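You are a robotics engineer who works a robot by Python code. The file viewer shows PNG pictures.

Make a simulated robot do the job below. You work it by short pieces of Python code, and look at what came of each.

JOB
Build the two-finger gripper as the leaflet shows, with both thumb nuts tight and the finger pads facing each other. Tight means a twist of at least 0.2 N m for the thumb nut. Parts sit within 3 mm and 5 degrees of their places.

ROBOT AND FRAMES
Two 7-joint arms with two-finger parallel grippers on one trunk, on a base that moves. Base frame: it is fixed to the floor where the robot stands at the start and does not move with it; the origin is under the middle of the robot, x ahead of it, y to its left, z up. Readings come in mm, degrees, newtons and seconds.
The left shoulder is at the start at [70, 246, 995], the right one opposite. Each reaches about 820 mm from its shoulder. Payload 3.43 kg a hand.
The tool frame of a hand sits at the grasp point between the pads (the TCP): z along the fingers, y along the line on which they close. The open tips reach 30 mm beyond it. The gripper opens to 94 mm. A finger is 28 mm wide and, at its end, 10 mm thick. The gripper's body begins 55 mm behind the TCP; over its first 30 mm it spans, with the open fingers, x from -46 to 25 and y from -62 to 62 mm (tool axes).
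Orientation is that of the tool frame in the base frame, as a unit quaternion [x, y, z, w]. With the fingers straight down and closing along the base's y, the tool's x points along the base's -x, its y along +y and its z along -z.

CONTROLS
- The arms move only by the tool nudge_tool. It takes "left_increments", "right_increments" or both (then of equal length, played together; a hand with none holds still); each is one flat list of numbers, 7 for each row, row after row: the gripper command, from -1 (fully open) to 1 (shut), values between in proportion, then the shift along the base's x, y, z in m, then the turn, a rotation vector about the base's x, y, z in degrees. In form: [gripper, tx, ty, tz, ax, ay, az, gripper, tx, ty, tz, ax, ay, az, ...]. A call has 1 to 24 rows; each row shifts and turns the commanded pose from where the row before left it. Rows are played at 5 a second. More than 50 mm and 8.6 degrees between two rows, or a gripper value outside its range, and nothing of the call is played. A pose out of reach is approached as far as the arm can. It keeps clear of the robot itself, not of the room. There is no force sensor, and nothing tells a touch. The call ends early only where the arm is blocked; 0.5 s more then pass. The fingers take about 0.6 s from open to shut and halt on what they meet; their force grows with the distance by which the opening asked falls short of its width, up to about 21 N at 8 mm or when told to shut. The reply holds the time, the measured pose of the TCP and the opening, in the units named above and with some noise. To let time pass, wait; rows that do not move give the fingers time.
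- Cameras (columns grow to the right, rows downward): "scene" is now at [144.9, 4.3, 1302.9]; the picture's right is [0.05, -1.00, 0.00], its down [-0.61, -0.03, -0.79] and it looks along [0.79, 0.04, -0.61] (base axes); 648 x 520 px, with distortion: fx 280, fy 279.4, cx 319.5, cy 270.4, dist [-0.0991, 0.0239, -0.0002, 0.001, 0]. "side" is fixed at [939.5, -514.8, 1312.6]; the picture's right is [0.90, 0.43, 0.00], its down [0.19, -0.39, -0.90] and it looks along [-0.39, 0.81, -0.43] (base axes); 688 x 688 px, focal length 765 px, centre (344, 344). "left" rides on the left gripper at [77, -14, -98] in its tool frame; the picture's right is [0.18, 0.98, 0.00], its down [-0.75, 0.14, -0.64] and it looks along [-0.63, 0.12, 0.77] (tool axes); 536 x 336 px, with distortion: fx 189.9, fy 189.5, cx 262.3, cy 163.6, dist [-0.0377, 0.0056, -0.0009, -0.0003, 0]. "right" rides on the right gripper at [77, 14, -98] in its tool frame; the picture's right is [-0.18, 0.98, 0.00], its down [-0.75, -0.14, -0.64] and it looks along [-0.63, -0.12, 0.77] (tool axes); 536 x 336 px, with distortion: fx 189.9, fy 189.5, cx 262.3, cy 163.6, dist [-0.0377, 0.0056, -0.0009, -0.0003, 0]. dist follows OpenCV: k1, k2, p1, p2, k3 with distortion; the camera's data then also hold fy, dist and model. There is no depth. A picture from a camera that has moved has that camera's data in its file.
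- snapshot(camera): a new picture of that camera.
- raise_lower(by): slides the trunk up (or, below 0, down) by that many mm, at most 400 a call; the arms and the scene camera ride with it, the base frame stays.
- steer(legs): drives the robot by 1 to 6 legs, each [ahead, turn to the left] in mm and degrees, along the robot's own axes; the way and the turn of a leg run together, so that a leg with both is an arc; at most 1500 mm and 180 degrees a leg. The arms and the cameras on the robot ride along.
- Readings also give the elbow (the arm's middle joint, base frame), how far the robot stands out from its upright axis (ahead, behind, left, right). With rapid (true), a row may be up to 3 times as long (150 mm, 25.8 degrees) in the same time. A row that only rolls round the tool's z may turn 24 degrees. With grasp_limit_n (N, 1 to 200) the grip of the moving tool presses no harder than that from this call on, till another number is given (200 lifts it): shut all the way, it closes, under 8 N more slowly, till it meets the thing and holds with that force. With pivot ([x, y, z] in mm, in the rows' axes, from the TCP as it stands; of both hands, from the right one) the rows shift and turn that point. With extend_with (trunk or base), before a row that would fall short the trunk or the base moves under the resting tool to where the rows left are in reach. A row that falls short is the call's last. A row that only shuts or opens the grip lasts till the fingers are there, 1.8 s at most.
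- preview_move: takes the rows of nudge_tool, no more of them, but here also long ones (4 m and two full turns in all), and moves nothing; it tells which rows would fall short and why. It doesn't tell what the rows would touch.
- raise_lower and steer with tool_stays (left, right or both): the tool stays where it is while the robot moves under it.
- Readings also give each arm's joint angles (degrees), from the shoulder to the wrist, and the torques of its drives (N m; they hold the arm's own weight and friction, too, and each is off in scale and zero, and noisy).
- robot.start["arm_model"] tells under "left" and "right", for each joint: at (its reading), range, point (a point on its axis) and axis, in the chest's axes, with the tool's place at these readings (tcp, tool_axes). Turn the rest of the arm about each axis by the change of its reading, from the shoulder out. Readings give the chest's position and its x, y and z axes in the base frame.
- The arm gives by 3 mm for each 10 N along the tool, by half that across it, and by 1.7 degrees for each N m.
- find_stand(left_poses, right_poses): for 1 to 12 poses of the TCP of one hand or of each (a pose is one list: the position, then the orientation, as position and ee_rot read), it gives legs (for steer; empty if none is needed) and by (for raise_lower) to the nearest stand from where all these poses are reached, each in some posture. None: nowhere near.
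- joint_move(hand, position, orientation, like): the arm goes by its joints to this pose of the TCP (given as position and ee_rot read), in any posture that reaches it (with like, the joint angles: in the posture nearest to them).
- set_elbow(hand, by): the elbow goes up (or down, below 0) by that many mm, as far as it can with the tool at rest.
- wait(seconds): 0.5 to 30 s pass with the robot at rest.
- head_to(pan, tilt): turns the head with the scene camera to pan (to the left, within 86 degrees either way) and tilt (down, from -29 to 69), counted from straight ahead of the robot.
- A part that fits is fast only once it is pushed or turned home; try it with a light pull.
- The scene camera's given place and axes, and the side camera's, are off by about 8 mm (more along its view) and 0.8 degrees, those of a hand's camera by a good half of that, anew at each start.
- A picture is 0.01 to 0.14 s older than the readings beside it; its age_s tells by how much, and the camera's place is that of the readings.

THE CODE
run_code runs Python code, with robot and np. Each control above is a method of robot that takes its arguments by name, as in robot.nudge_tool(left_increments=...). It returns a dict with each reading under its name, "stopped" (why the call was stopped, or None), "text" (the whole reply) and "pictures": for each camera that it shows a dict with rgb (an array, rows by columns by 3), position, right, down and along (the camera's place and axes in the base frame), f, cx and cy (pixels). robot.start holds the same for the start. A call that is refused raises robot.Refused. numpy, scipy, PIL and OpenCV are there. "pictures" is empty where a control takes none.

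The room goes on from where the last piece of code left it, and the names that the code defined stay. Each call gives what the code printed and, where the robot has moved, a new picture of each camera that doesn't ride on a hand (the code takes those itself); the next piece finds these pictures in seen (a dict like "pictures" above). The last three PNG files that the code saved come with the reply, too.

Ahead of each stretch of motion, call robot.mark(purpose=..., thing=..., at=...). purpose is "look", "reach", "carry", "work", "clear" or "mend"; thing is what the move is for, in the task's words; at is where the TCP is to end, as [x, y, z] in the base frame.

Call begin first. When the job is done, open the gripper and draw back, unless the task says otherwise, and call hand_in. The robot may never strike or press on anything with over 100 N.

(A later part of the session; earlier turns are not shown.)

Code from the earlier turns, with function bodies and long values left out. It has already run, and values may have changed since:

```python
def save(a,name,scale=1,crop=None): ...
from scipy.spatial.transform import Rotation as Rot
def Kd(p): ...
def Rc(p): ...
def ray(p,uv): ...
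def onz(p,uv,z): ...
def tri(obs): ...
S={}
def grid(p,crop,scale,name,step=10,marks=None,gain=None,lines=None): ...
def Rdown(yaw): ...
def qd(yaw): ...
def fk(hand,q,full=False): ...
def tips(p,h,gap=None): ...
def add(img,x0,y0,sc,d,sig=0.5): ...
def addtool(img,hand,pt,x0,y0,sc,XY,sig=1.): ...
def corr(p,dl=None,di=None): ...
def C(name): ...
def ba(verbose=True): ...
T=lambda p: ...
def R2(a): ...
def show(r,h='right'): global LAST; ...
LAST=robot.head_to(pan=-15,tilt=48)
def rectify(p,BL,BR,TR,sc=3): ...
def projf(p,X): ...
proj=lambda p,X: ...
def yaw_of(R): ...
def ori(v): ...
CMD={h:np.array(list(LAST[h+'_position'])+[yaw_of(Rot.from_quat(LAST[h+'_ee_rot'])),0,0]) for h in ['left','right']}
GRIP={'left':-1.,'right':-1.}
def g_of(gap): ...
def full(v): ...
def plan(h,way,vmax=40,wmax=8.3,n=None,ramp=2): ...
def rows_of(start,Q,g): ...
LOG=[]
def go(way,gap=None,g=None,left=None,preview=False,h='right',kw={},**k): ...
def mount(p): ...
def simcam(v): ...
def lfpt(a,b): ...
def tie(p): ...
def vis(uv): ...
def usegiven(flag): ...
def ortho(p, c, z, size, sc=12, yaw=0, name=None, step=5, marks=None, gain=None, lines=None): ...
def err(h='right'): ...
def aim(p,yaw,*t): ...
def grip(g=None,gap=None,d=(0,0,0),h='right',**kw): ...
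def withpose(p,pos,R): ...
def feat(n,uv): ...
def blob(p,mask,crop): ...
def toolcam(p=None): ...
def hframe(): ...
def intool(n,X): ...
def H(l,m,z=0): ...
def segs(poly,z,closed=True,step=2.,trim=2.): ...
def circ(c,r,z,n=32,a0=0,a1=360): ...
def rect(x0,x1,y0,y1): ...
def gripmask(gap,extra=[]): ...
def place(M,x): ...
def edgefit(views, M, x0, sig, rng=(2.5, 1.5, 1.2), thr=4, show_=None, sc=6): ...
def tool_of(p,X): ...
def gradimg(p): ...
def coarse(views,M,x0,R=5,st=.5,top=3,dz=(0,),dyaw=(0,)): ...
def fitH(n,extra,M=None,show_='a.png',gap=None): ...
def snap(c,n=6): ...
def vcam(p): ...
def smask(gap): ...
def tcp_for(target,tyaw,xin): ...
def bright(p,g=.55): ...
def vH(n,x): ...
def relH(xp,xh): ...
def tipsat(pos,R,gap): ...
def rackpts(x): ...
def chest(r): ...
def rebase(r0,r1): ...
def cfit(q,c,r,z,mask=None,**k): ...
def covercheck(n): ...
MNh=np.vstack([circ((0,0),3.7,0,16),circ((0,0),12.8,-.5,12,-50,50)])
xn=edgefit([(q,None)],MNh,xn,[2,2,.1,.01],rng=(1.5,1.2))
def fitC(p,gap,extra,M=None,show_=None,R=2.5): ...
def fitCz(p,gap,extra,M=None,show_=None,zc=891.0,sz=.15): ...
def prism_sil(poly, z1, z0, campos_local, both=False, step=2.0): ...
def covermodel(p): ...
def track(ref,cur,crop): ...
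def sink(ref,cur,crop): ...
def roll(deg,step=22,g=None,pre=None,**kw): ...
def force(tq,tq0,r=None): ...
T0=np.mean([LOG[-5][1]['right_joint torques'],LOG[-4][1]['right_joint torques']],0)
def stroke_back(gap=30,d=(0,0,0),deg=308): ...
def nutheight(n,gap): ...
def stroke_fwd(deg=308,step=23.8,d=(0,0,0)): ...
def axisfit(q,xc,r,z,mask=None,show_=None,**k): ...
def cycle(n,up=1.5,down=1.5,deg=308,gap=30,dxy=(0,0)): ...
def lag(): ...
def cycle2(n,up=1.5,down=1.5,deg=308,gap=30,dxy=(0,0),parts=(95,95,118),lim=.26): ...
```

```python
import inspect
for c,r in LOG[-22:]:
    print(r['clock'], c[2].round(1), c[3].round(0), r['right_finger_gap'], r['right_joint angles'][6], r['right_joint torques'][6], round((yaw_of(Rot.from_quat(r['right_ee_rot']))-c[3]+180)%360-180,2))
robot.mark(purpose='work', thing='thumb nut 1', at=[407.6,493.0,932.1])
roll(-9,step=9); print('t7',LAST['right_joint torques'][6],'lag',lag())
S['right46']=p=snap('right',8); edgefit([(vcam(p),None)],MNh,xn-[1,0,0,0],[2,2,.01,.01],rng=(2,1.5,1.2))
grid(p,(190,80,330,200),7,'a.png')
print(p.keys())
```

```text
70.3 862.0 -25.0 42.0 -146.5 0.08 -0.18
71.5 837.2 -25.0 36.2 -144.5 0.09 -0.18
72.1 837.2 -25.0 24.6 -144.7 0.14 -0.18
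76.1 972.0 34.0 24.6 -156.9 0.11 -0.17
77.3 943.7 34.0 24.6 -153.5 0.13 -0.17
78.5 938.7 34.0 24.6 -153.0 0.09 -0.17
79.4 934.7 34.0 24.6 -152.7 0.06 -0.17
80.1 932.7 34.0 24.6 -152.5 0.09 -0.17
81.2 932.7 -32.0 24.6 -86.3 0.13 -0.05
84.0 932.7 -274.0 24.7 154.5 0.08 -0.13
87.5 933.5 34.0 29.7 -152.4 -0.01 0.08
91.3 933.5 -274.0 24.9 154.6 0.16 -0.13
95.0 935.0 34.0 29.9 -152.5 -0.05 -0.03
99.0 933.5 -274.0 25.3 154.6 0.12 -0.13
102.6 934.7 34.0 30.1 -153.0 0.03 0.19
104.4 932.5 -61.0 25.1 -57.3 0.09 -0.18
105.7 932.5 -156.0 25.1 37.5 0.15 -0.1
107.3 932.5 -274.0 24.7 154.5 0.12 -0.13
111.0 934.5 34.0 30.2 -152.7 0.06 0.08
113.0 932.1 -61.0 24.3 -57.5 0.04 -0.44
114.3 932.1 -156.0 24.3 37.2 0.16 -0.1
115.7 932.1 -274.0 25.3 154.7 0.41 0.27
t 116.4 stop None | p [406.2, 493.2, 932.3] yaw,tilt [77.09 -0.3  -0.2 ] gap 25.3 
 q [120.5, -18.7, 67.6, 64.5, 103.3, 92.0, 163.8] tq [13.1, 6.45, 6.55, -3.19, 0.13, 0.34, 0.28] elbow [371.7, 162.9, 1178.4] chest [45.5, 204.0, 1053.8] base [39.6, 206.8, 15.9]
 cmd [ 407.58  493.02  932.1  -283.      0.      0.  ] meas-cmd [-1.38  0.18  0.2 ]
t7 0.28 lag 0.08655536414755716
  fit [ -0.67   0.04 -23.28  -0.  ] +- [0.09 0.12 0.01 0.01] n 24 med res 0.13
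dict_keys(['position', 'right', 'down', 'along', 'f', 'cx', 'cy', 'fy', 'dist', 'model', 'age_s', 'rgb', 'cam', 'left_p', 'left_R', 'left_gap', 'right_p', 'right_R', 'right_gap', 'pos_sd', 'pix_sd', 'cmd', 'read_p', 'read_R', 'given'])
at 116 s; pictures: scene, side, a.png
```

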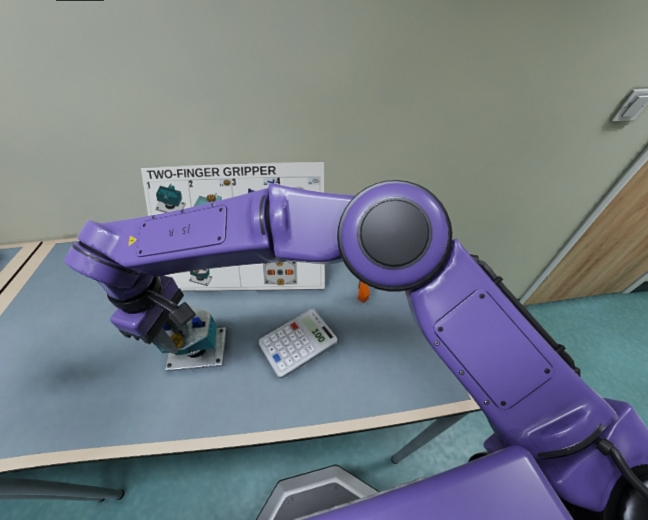

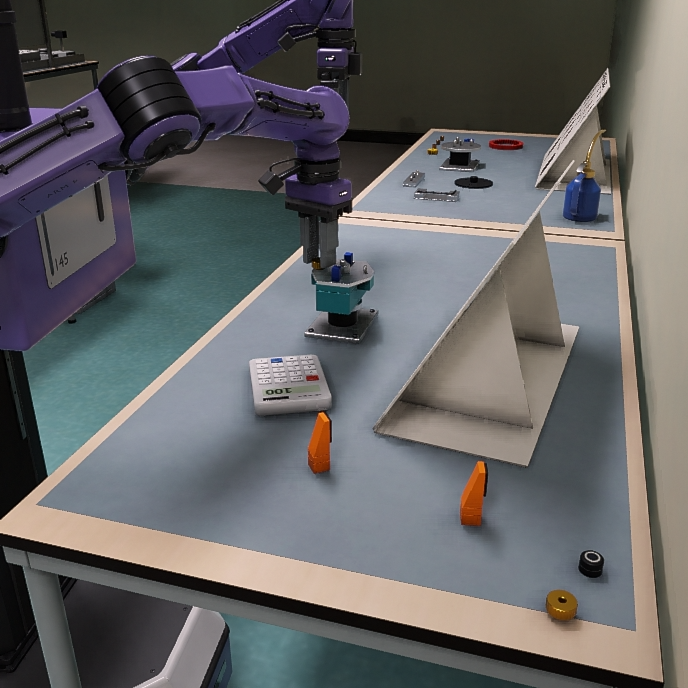

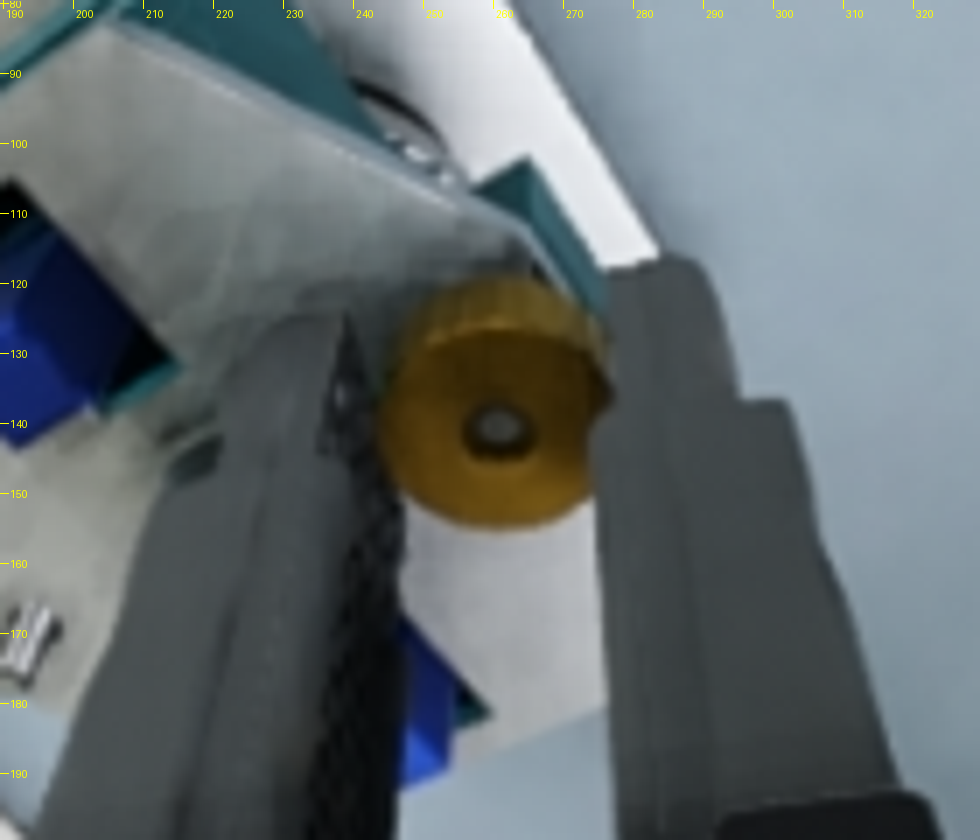

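```python
nutheight('right46',25.3)
print([k for k in S if k.startswith('right4') or k.startswith('side4')])
for k in ['right44','right45']:
    if k in S: nutheight(k,30)
S['side46']=snap('side',8); grid(S['side46'],(295,230,385,320),10,'b.png',10)
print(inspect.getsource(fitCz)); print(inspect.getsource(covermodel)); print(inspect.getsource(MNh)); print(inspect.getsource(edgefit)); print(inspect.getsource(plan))
```

```text
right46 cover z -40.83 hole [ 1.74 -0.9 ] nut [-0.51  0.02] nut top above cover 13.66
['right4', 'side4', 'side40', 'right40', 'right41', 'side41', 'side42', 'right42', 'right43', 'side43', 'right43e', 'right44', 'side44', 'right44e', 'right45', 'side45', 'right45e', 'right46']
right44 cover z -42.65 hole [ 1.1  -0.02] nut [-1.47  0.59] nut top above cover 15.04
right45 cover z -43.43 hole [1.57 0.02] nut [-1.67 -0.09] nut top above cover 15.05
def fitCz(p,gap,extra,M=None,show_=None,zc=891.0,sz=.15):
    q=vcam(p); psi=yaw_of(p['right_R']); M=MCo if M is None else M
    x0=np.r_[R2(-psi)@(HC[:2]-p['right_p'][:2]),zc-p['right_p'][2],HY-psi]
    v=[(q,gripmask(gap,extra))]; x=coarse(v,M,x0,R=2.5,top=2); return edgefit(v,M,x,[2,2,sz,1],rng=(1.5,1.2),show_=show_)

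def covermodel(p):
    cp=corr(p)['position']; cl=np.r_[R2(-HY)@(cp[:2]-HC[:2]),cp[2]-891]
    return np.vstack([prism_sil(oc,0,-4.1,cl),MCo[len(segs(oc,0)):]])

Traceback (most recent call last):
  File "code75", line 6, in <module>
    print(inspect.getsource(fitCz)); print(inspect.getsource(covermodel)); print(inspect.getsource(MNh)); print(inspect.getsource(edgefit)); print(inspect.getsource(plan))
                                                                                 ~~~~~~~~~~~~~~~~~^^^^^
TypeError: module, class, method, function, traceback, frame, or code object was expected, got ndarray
at 116 s; pictures: b.png
```

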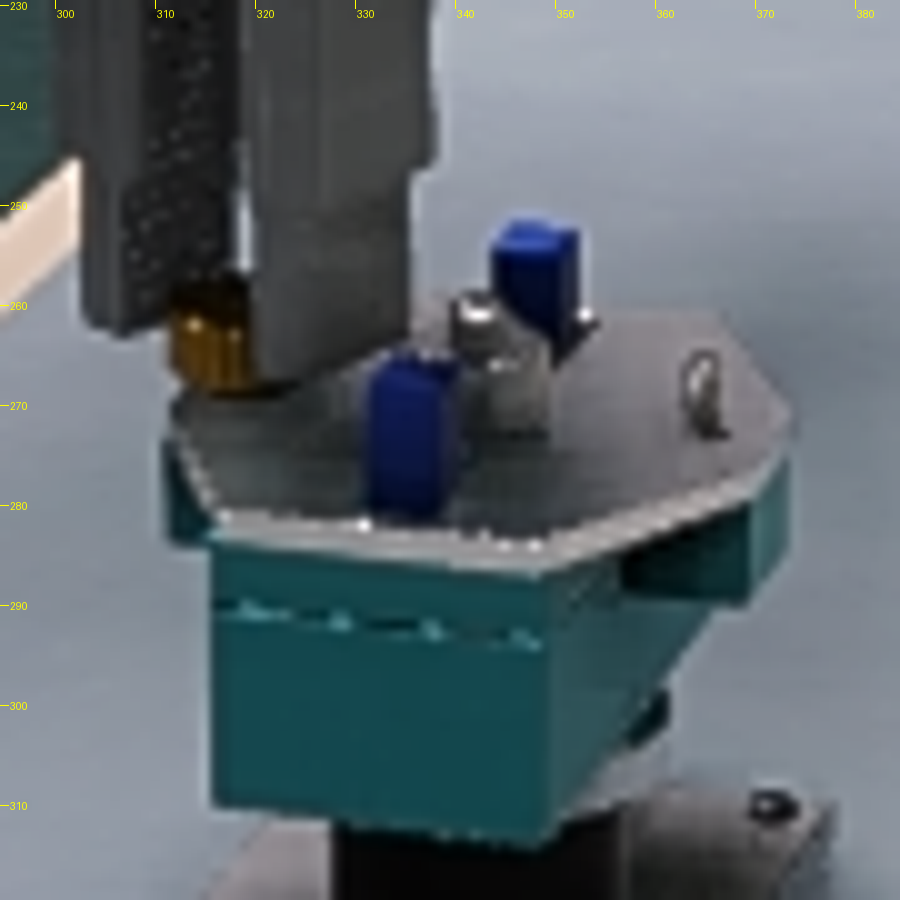

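```python
robot.mark(purpose='work', thing='thumb nut 1', at=[407.6,493.0,926.0])
G=g_of(31)
rows=[G,0,0,0,0,0,0]+[G,0,0,.0024,0,0,0]+[G,0,0,0,0,0,22]*6+[G,0,0,-.0045,0,0,0]+[G,0,0,-.004,0,0,0]
r=robot.nudge_tool(right_increments=rows); CMD['right'][2]+=2.4-8.5; CMD['right'][3]+=132; GRIP['right']=G
show(r); print(CMD['right'],err()); LOG.append((CMD['right'].copy(),{k:v for k,v in r.items() if k not in('pictures','text')}))
S['right47']=p=snap('right',6); grid(p,(190,80,330,200),7,'a.png')
S['side47']=snap('side',4); grid(S['side47'],(295,230,385,320),10,'b.png',10)
```

```text
t 119.4 stop None | p [407.4, 494.2, 926.2] yaw,tilt [-151.29   -0.17   -0.19] gap 31.1 
 q [115.9, -17.7, 71.3, 64.4, 95.8, 94.5, 33.1] tq [12.79, 6.24, 7.13, -2.51, -0.02, -0.02, 0.12] elbow [378.9, 162.5, 1162.9] chest [45.8, 204.0, 1055.4] base [39.6, 206.8, 15.9]
[ 407.58  493.02  926.   -151.      0.      0.  ] [-0.18  1.18  0.2 ]
at 119 s; pictures: scene, side, a.png, b.png
```

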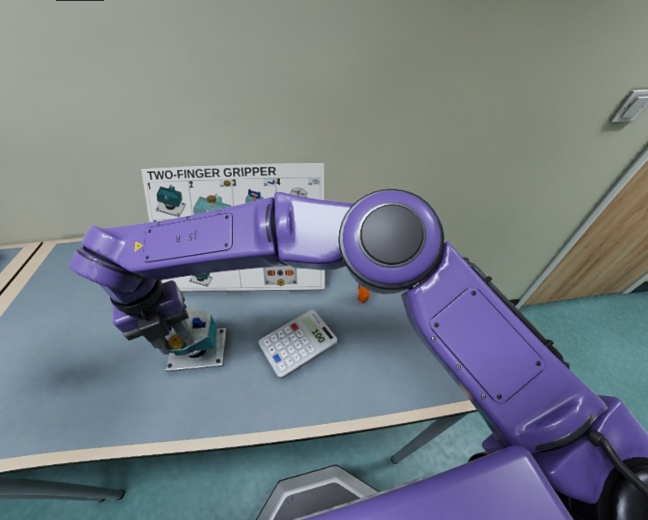

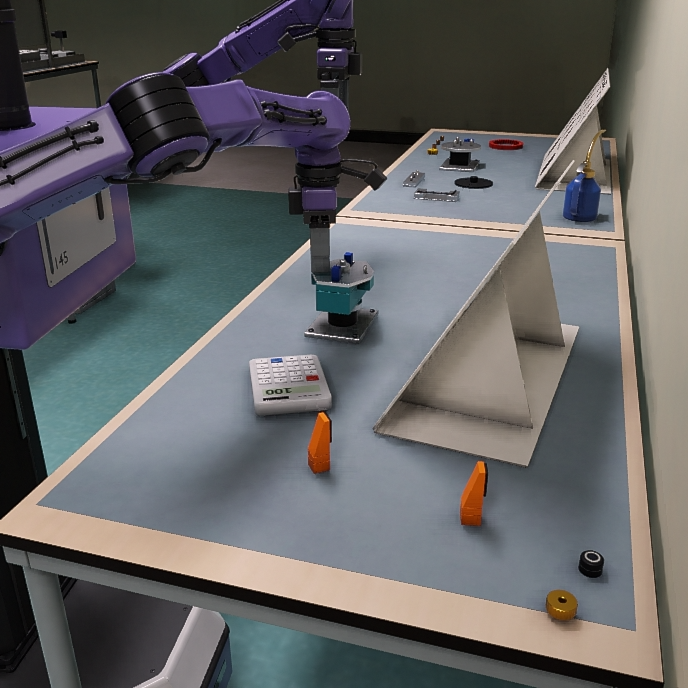

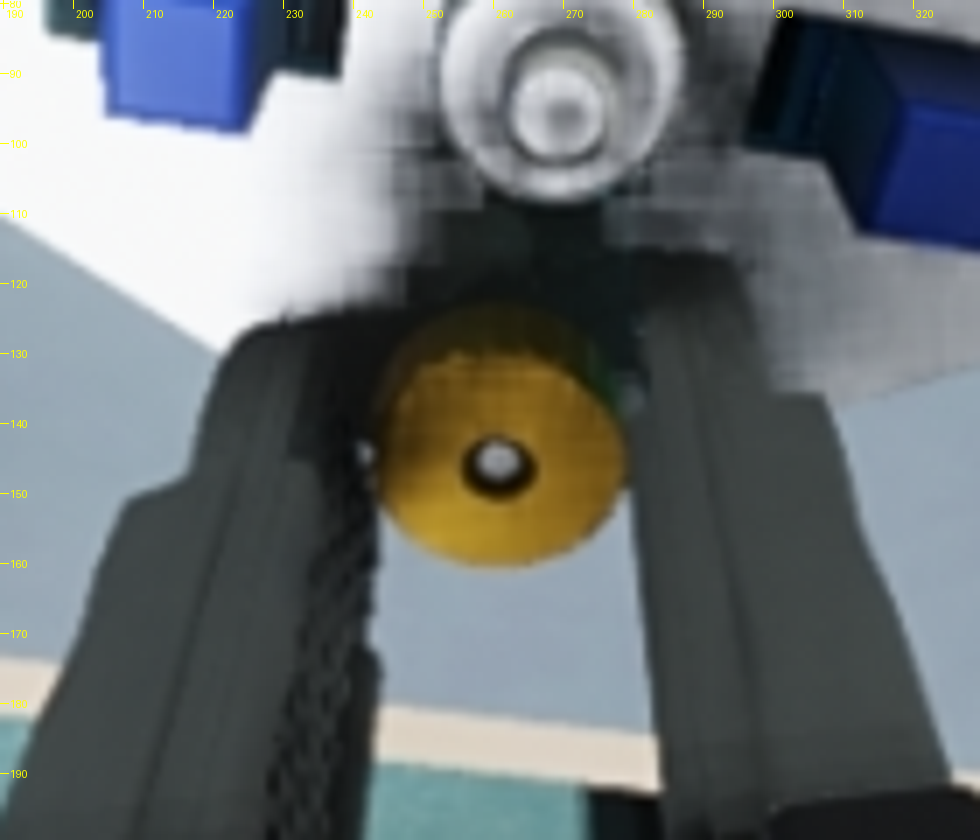

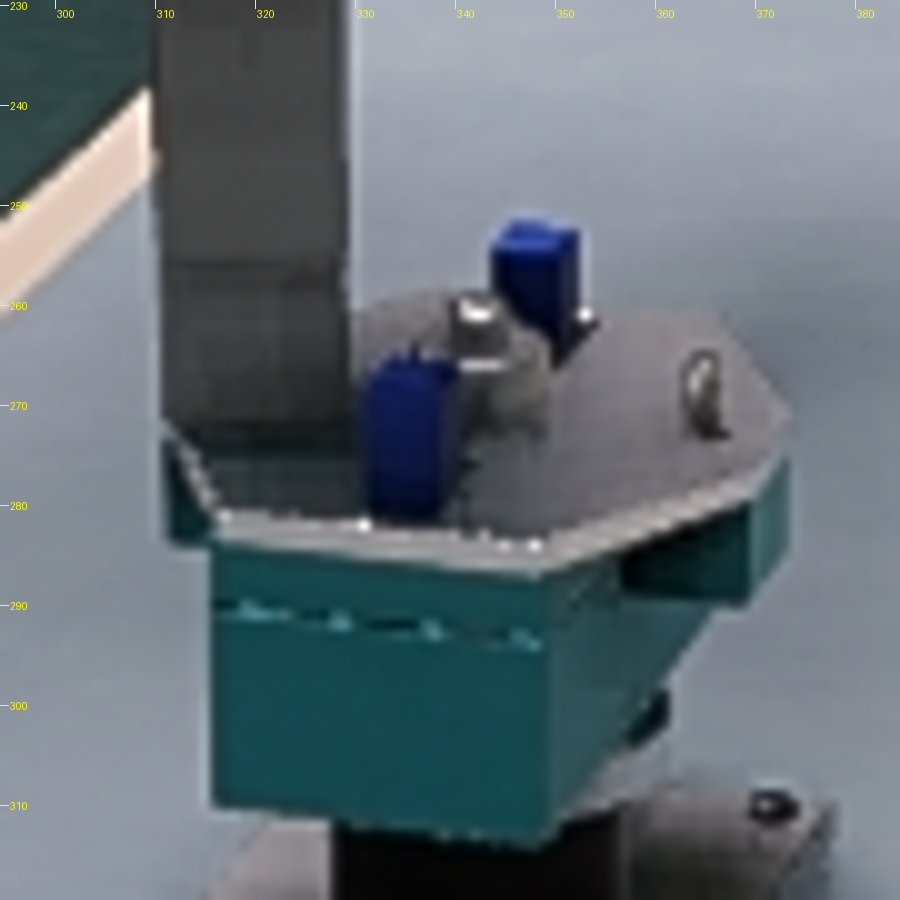

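```python
r=stroke_fwd(deg=20,step=7); print('t7',LAST['right_joint torques'][6],'lag',lag())
S['right48']=p=snap('right',6); grid(p,(190,80,330,200),7,'a.png')
print(yaw_of(p['read_R'])-CMD['right'][3])
```

```text
t 120.9 stop None | p [407.3, 493.9, 926.5] yaw,tilt [-171.05   -0.23    0.02] gap 24.6 
 q [116.0, -17.6, 71.3, 64.6, 96.0, 94.2, 53.0] tq [13.23, 5.52, 8.06, -2.41, 0.24, -0.05, 0.11] elbow [382.9, 162.7, 1162.6] chest [45.9, 203.7, 1055.5] base [39.6, 206.8, 15.9]
 cmd [ 407.58  493.02  926.   -171.      0.      0.  ] meas-cmd [-0.28  0.88  0.5 ]
t7 0.11 lag -0.05315144245716397
-0.05315144245716397
at 121 s; pictures: scene, side, a.png
```

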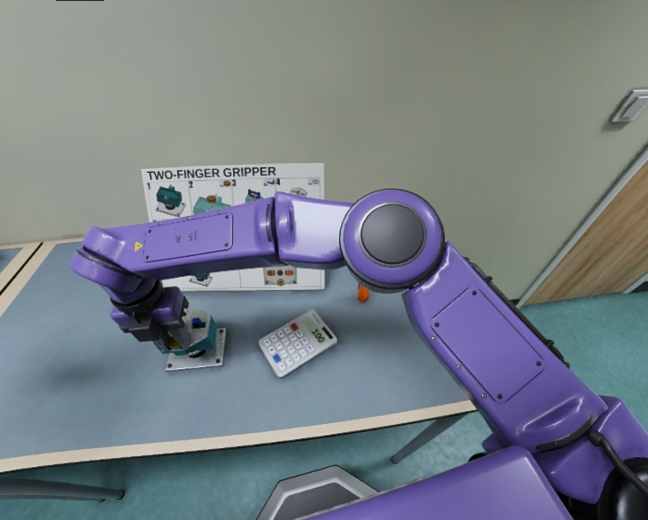

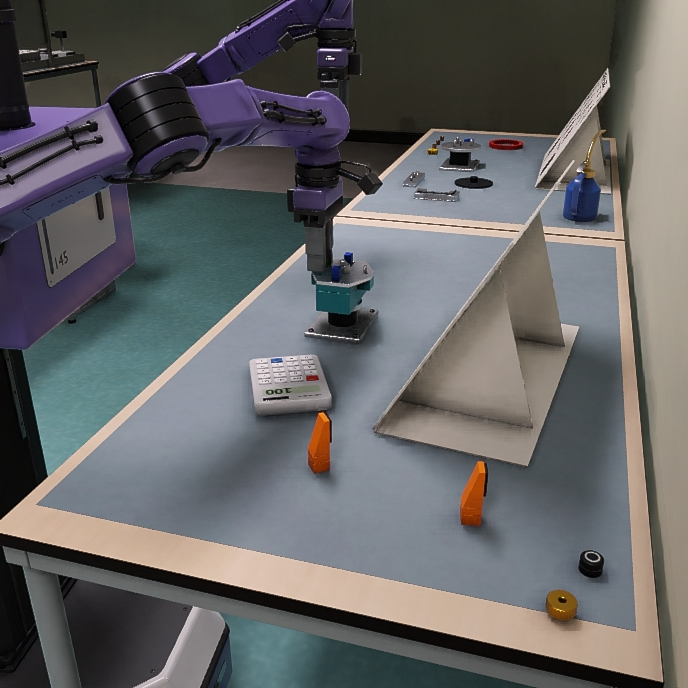

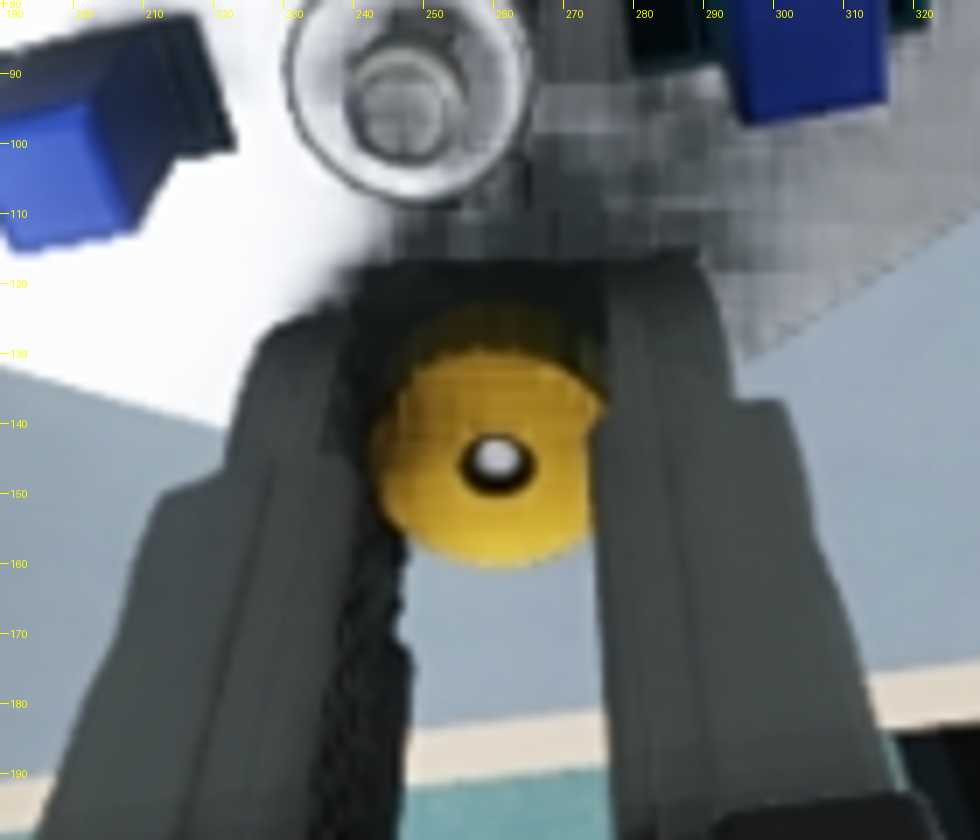

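```python
r=roll(-44,step=15); print('t7',LAST['right_joint torques'][6],'lag',lag())
S['right49']=p=snap('right',8); grid(p,(190,80,330,200),7,'a.png')
nutheight('right49',24.6)
```

```text
t 122.1 stop None | p [406.9, 494.1, 926.6] yaw,tilt [145.2   -0.25   0.04] gap 24.6 
 q [117.2, -17.9, 70.0, 64.7, 98.3, 93.1, 96.8] tq [13.06, 7.66, 6.9, -2.85, -0.08, 0.42, 0.33] elbow [376.9, 161.0, 1167.7] chest [45.7, 204.2, 1055.7] base [39.6, 206.8, 15.9]
 cmd [ 407.58  493.02  926.   -215.      0.      0.  ] meas-cmd [-0.68  1.08  0.6 ]
t7 0.33 lag 0.19593773438850803
right49 cover z -33.7 hole [0.11 0.01] nut [0.8 0.7] nut top above cover 11.02
at 122 s; pictures: scene, side, a.png
```

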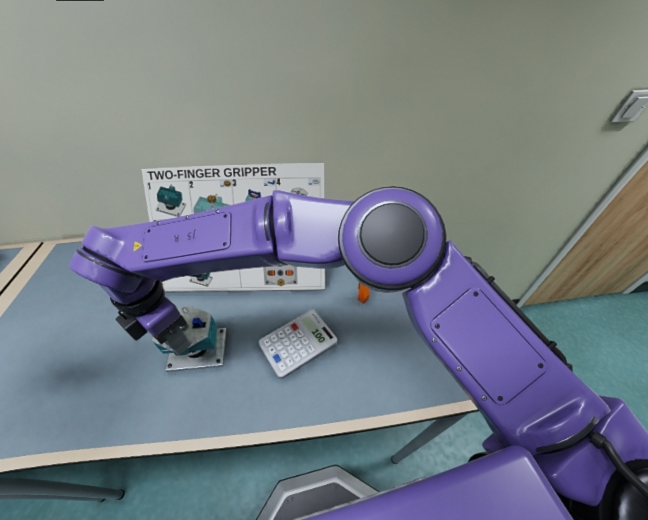

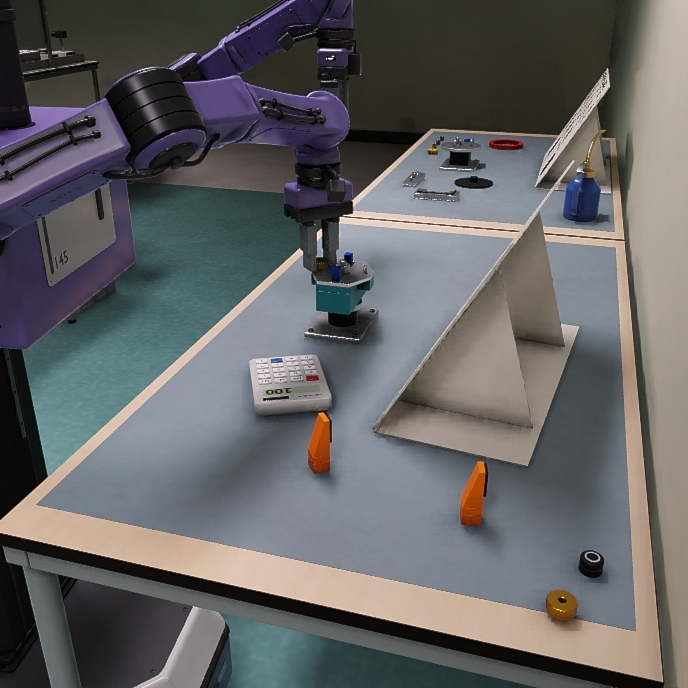

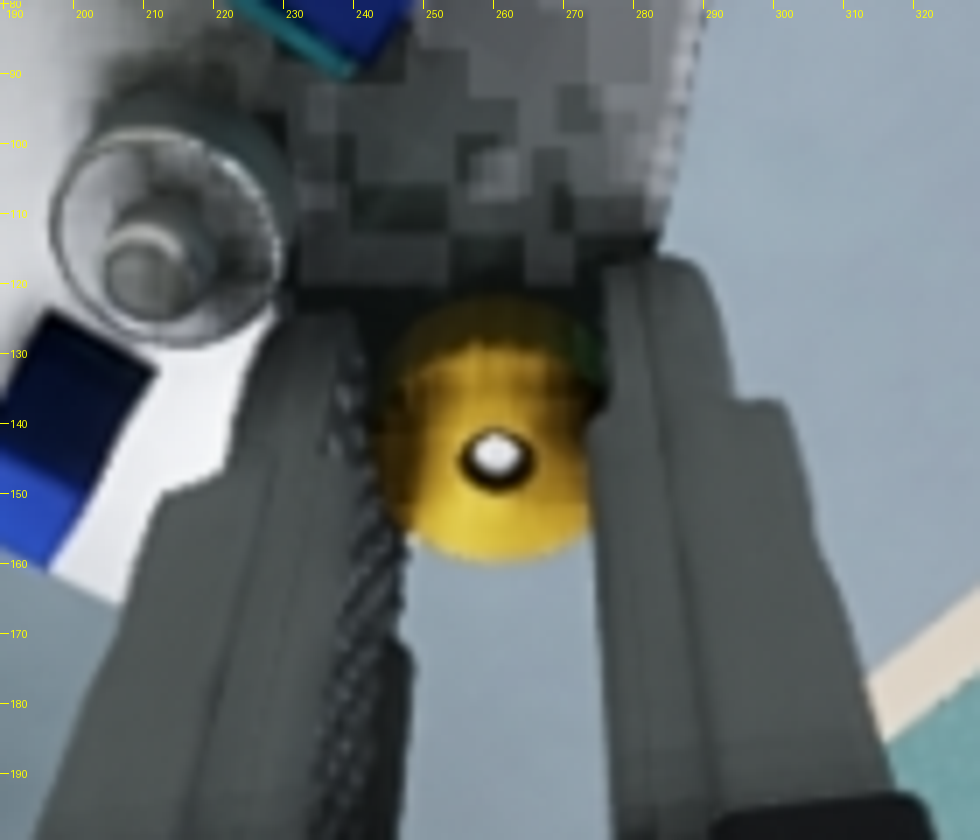

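```python
def rd(n=12):
    T=[];Y=[];c=[]
    for i in range(n):
        r=robot.snapshot(camera='right'); T.append(r['right_joint torques']); c.append(r['clock'])
        Y.append((yaw_of(Rot.from_quat(r['right_ee_rot']))-CMD['right'][3]+180)%360-180)
    T=np.array(T); print('clock',c[0],c[-1],'tq',T.mean(0).round(2),'sd7',T[:,6].std().round(3),'lag',np.mean(Y).round(3),np.std(Y).round(3)); return T,np.array(Y),c
T,Y,c=rd(20); print(T[:,6],Y.round(2),c)
for k in ['right43e','right44e','right45e','right46','right47','right48','right49']:
    print(k,round((yaw_of(S[k]['read_R'])-S[k]['cmd'][3]+180)%360-180,3))
```

```text
Traceback (most recent call last):
  File "code79", line 7, in <module>
    T,Y,c=rd(20); print(T[:,6],Y.round(2),c)
          ~~^^^^
  File "code79", line 4, in rd
    r=robot.snapshot(camera='right'); T.append(r['right_joint torques']); c.append(r['clock'])
                                               ~^^^^^^^^^^^^^^^^^^^^^^^
KeyError: 'right_joint torques'
at 122 s; pictures: none, as the robot has not moved
```

```python
r=robot.snapshot(camera='right'); print(r['text'])
for k in ['right43e','right44e','right45e','right46','right47','right48','right49']:
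    print(k,round((yaw_of(S[k]['read_R'])-S[k]['cmd'][3]+180)%360-180,3))
for i in range(3):
    r=robot.wait(seconds=.5); LAST=r; print(r['clock'],r['right_joint torques'],round(lag(),3),r['right_joint angles'][6])
```

```text
taken
right43e -0.134
right44e -0.134
right45e 0.274
right46 0.087
right47 -0.288
right48 -0.053
right49 0.196
122.6 [12.88, 6.62, 6.33, -2.65, -0.01, 0.6, 0.15] 0.087 96.9
123.1 [12.71, 7.4, 6.33, -2.86, 0.01, 0.66, 0.05] 0.087 96.9
123.6 [12.83, 6.84, 6.43, -2.84, -0.03, 0.6, 0.22] 0.087 96.9
at 124 s; pictures: scene, side
```

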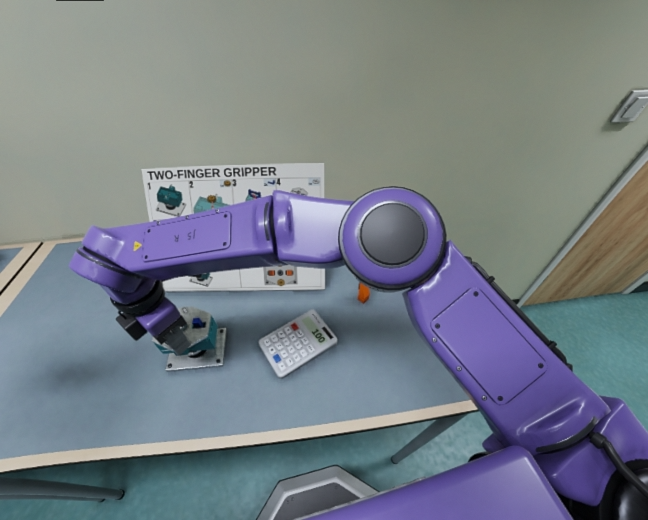

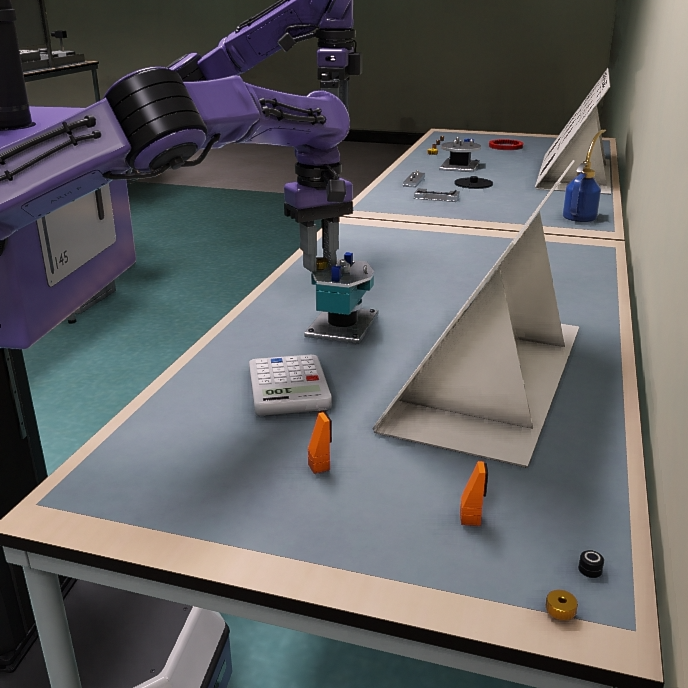

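```python
import cv2
from PIL import Image
S['right50']=snap('right',30)
def unwrap(name,ztop,c=(0,0),r=13,a0=-75,a1=75):
    q=vcam(S[name]); A=np.radians(np.arange(a0,a1,.25)+180); Z=np.arange(ztop+2,ztop-17,-.15)
    P=np.array([[c[0]+r*np.cos(a),c[1]+r*np.sin(a),z] for z in Z for a in A])
    uv=proj(q,P).reshape(len(Z),len(A),2).astype(np.float32)
    return cv2.remap(np.asarray(q['rgb']).astype(np.float32),uv[...,0],uv[...,1],cv2.INTER_CUBIC)
print(vcam(S['right50'])['position'])
ims=[]
for k,zt in [('right43e',-26),('right44e',-26),('right45e',-26),('right46',-26),('right47',-20),('right48',-20),('right49',-20),('right50',-20)]:
    u=unwrap(k,zt,c=(.8,0)); u=u/np.percentile(u[30:100,100:500,0],90)*200; ims.append(np.clip(u,0,255))
Image.fromarray(np.vstack(ims).astype(np.uint8)).save('a.png')
```

```text
[-74.18  16.21  92.27]
at 124 s; pictures: a.png
```

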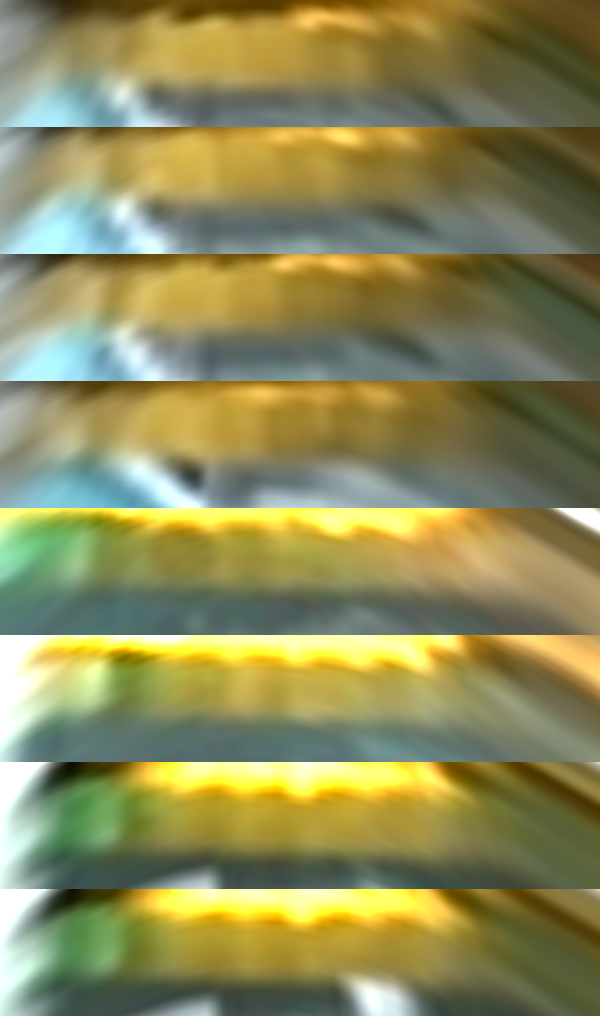

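```python
r=roll(-7,step=7); print('t7',LAST['right_joint torques'][6],'lag',lag())
S['right51']=snap('right',30)
ims=[]
for k,zt in [('right50',-19),('right51',-19)]:
    u=unwrap(k,zt,c=(.8,0)); u=u/np.percentile(u[50:100,100:500,0],90)*150; ims.append(np.clip(u,0,255))
    L=u[...,0]+u[...,1]; hp=L-cv2.GaussianBlur(L,(0,0),sigmaX=25,sigmaY=.1); ims.append(np.repeat(np.clip(128+hp*6,0,255)[...,None],3,2))
Image.fromarray(np.vstack(ims).astype(np.uint8)).resize((1200,1016)).save('a.png')
a=[np.asarray(Image.fromarray(bright(S[k],.7)['rgb'][112:168,232:288] if isinstance(bright(S[k],.7),dict) else bright(S[k],.7)[112:168,232:288]).resize((672,672),Image.BICUBIC)) for k in ['right50','right51']]
Image.fromarray(np.hstack(a)).save('b.png')
```

```text
t 124.2 stop None | p [407.4, 493.8, 926.6] yaw,tilt [138.31  -0.21  -0.08] gap 24.5 
 q [117.3, -17.9, 69.9, 64.8, 98.4, 93.0, 103.6] tq [13.13, 6.73, 6.68, -2.36, 0.22, 0.67, 0.49] elbow [381.0, 162.5, 1171.9] chest [46.0, 204.2, 1055.7] base [39.6, 206.8, 15.9]
 cmd [ 407.58  493.02  926.   -222.      0.      0.  ] meas-cmd [-0.18  0.78  0.6 ]
t7 0.49 lag 0.31131887761466714
at 124 s; pictures: scene, side, a.png, b.png
```

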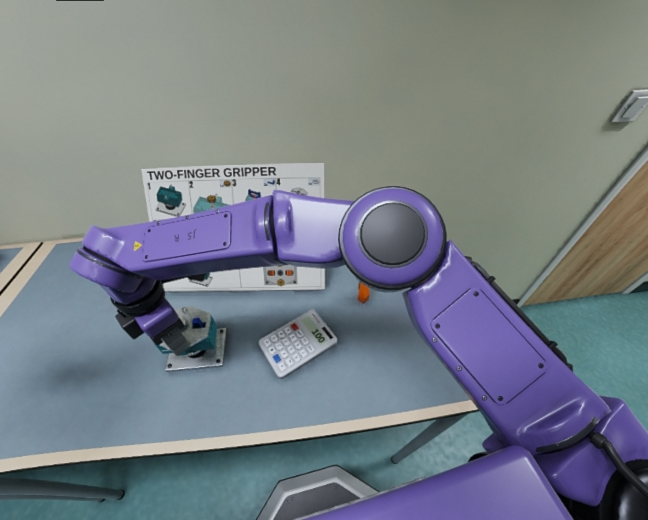

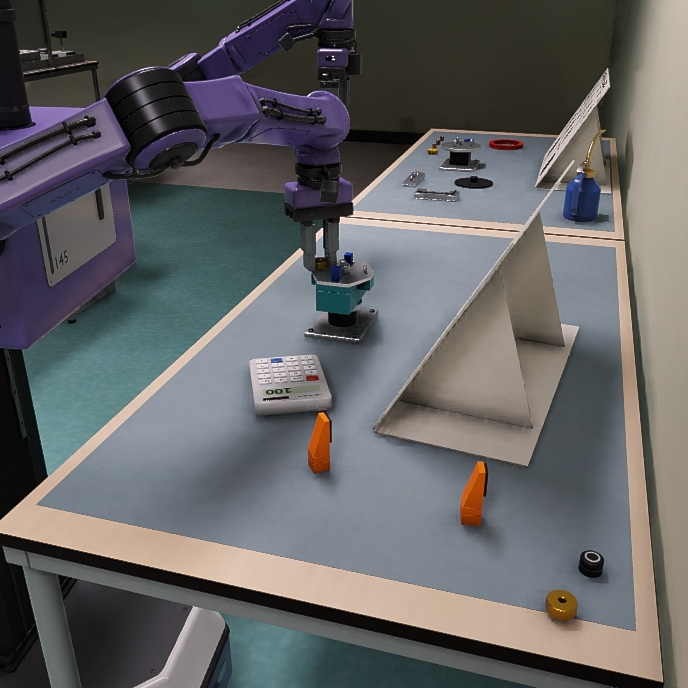

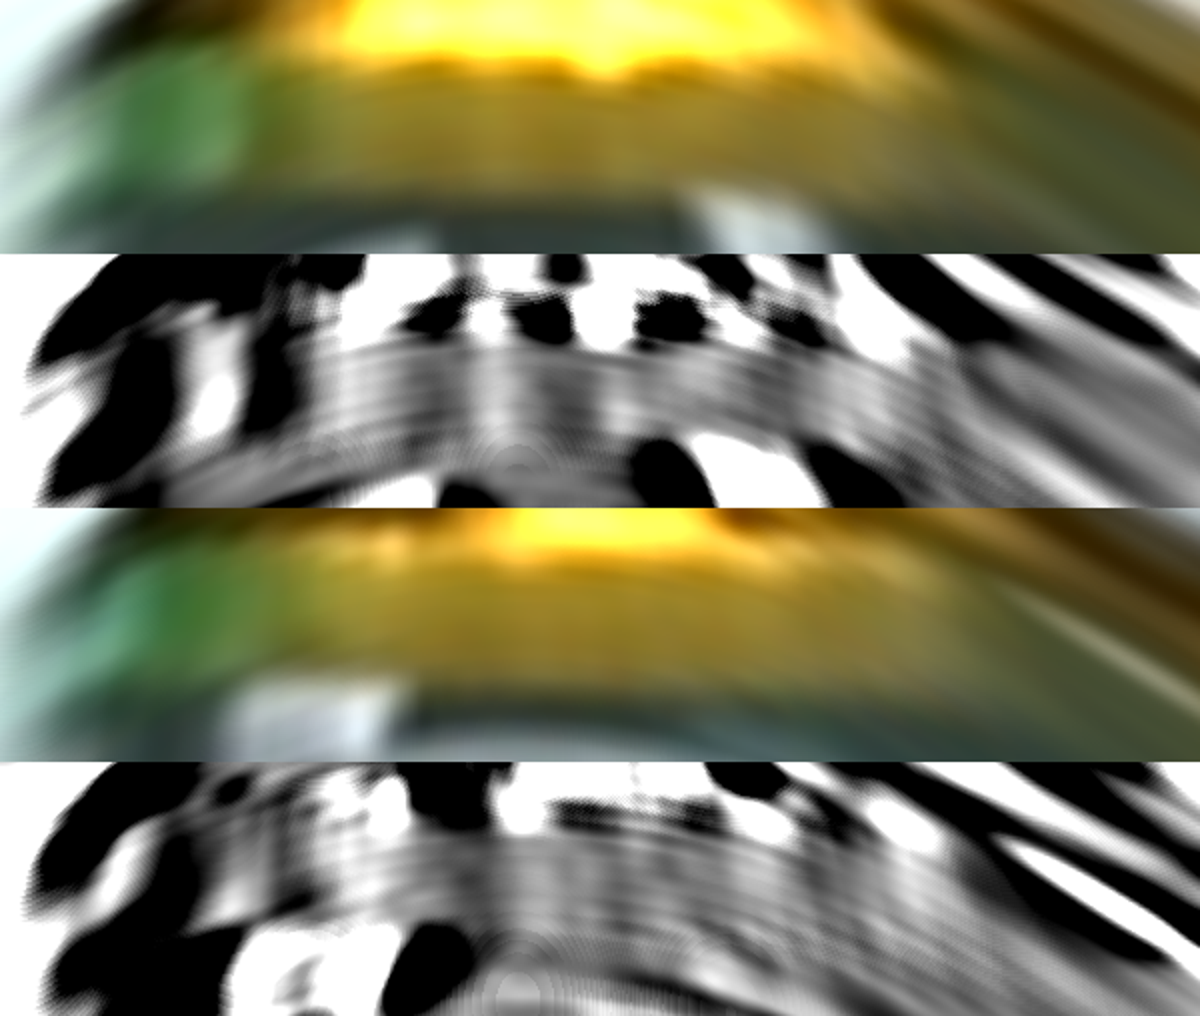

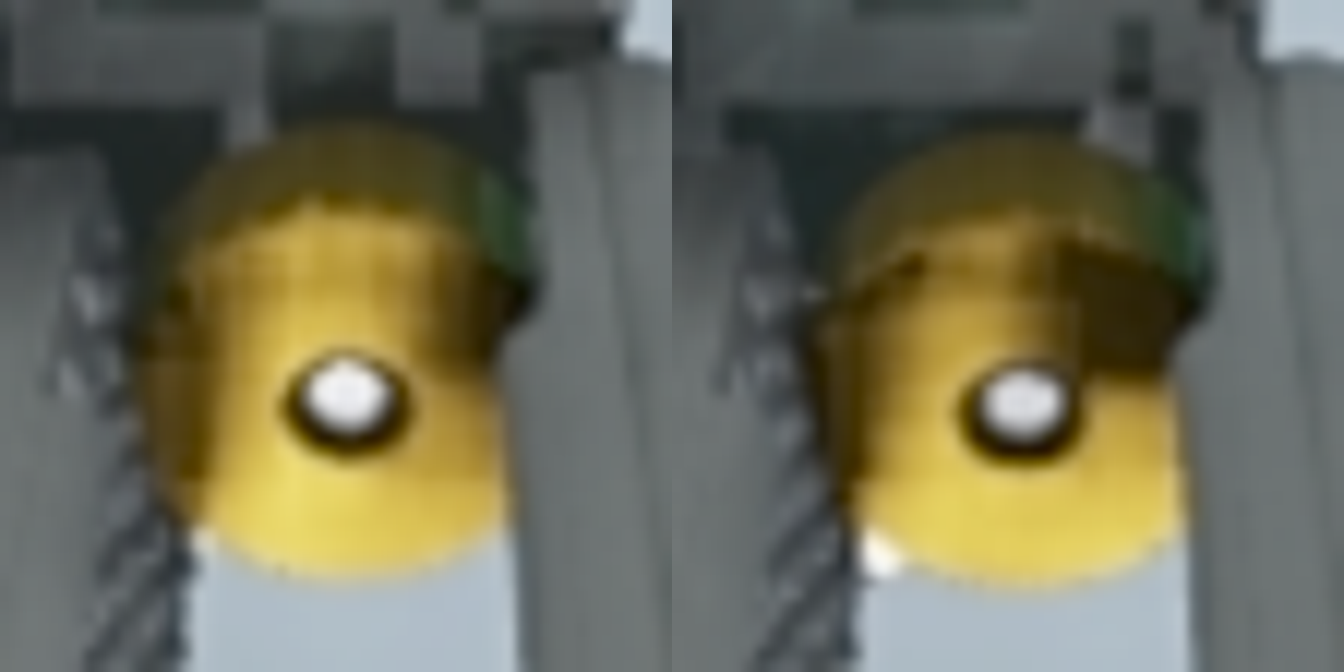

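```python
q=vcam(S['right51']); ortho(q,(10,0),-30.5,90,10,0,'a.png')
grid(S['right51'],(190,80,330,200),7,'b.png')
```

```text
at 124 s; pictures: a.png, b.png
```

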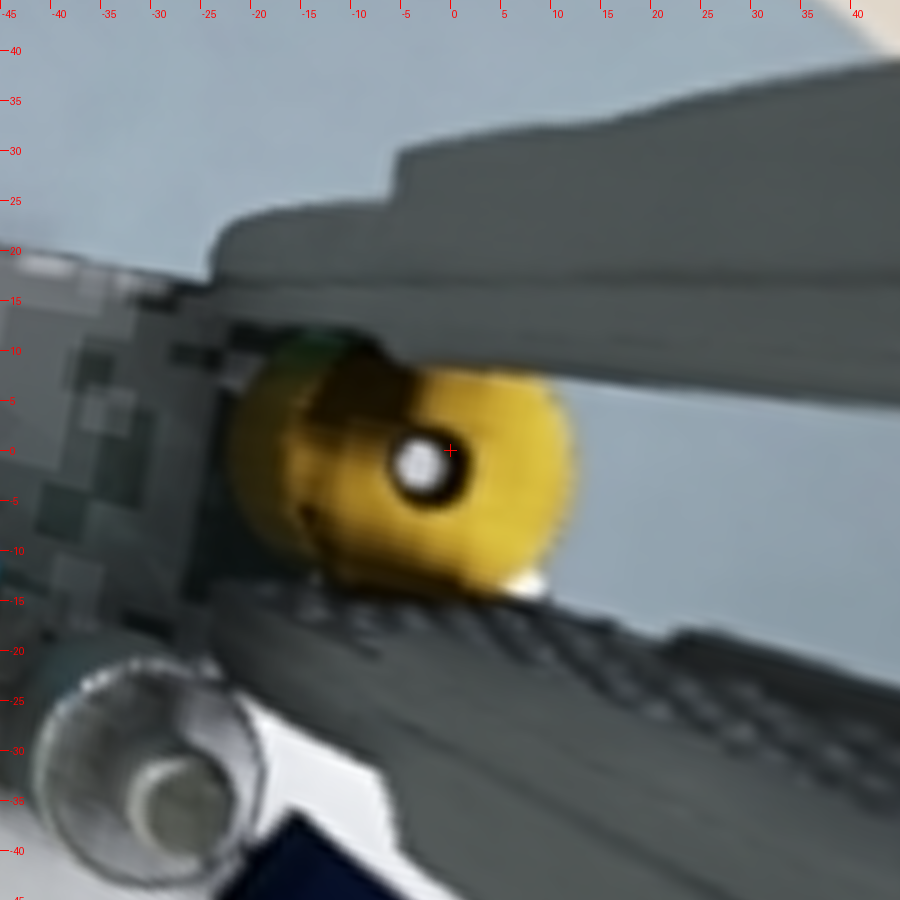

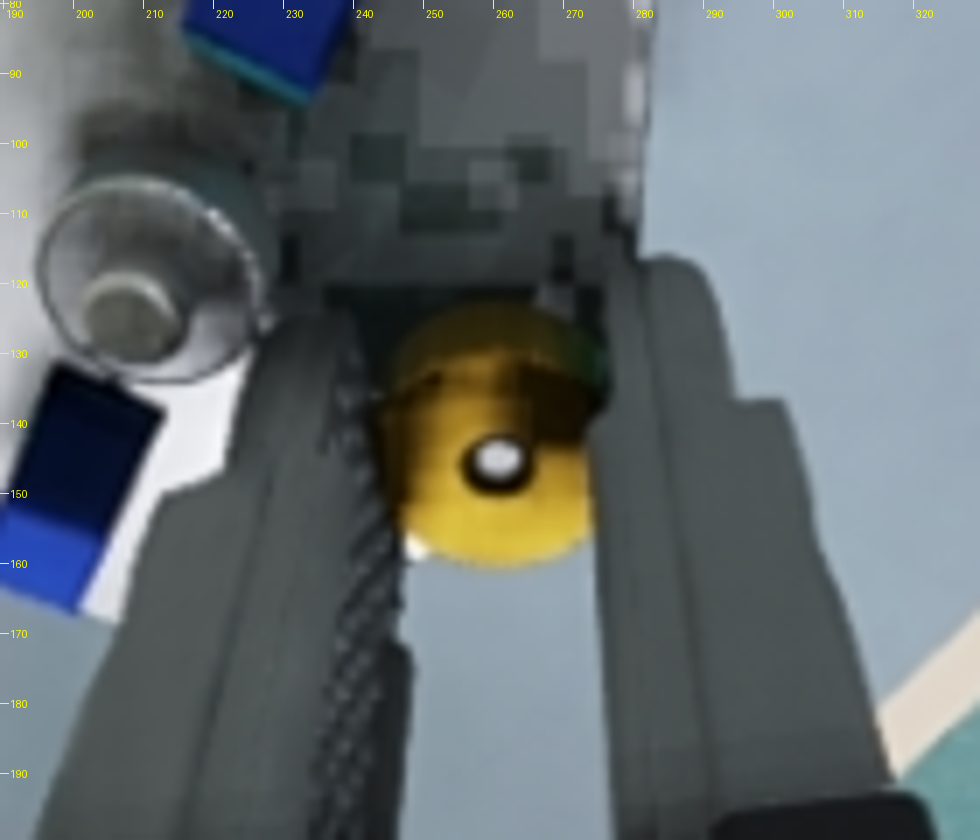

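```python
robot.mark(purpose='clear', thing='thumb nut 1', at=[412,488,985])
grip(gap=28)
r=go([(407.6,493,945,-222),(412,488,985,-210)],vmax=30)
S['side52']=snap('side',6); S['right52']=snap('right',6)
grid(S['side52'],(295,230,385,320),10,'b.png',10); grid(S['right52'],(170,40,350,190),5,'a.png')
```

```text
t 124.8 stop None | p [407.6, 494.0, 926.2] yaw,tilt [137.55  -0.21  -0.08] gap 27.8 
 q [117.2, -18.0, 69.8, 64.6, 98.5, 93.1, 104.1] tq [13.08, 5.46, 7.3, -3.42, 0.01, 0.11, 0.1] elbow [381.0, 162.5, 1171.9] chest [46.0, 204.1, 1055.7] base [39.6, 206.8, 15.9]
 cmd [ 407.58  493.02  926.   -222.      0.      0.  ] meas-cmd [0.02 0.98 0.2 ]
t 126.1 stop None | p [411.8, 487.8, 985.7] yaw,tilt [149.73  -0.25   0.05] gap 27.8 
 q [122.6, -16.8, 72.7, 61.9, 98.9, 100.7, 86.5] tq [12.96, 7.12, 6.71, -2.83, 0.06, 0.23, -0.01] elbow [369.9, 155.2, 1195.8] chest [45.9, 204.0, 1055.7] base [39.6, 206.8, 15.9]
 cmd [ 412.  488.  985. -210.    0.    0.] meas-cmd [-0.2 -0.2  0.7]
at 126 s; pictures: scene, side, b.png, a.png
```

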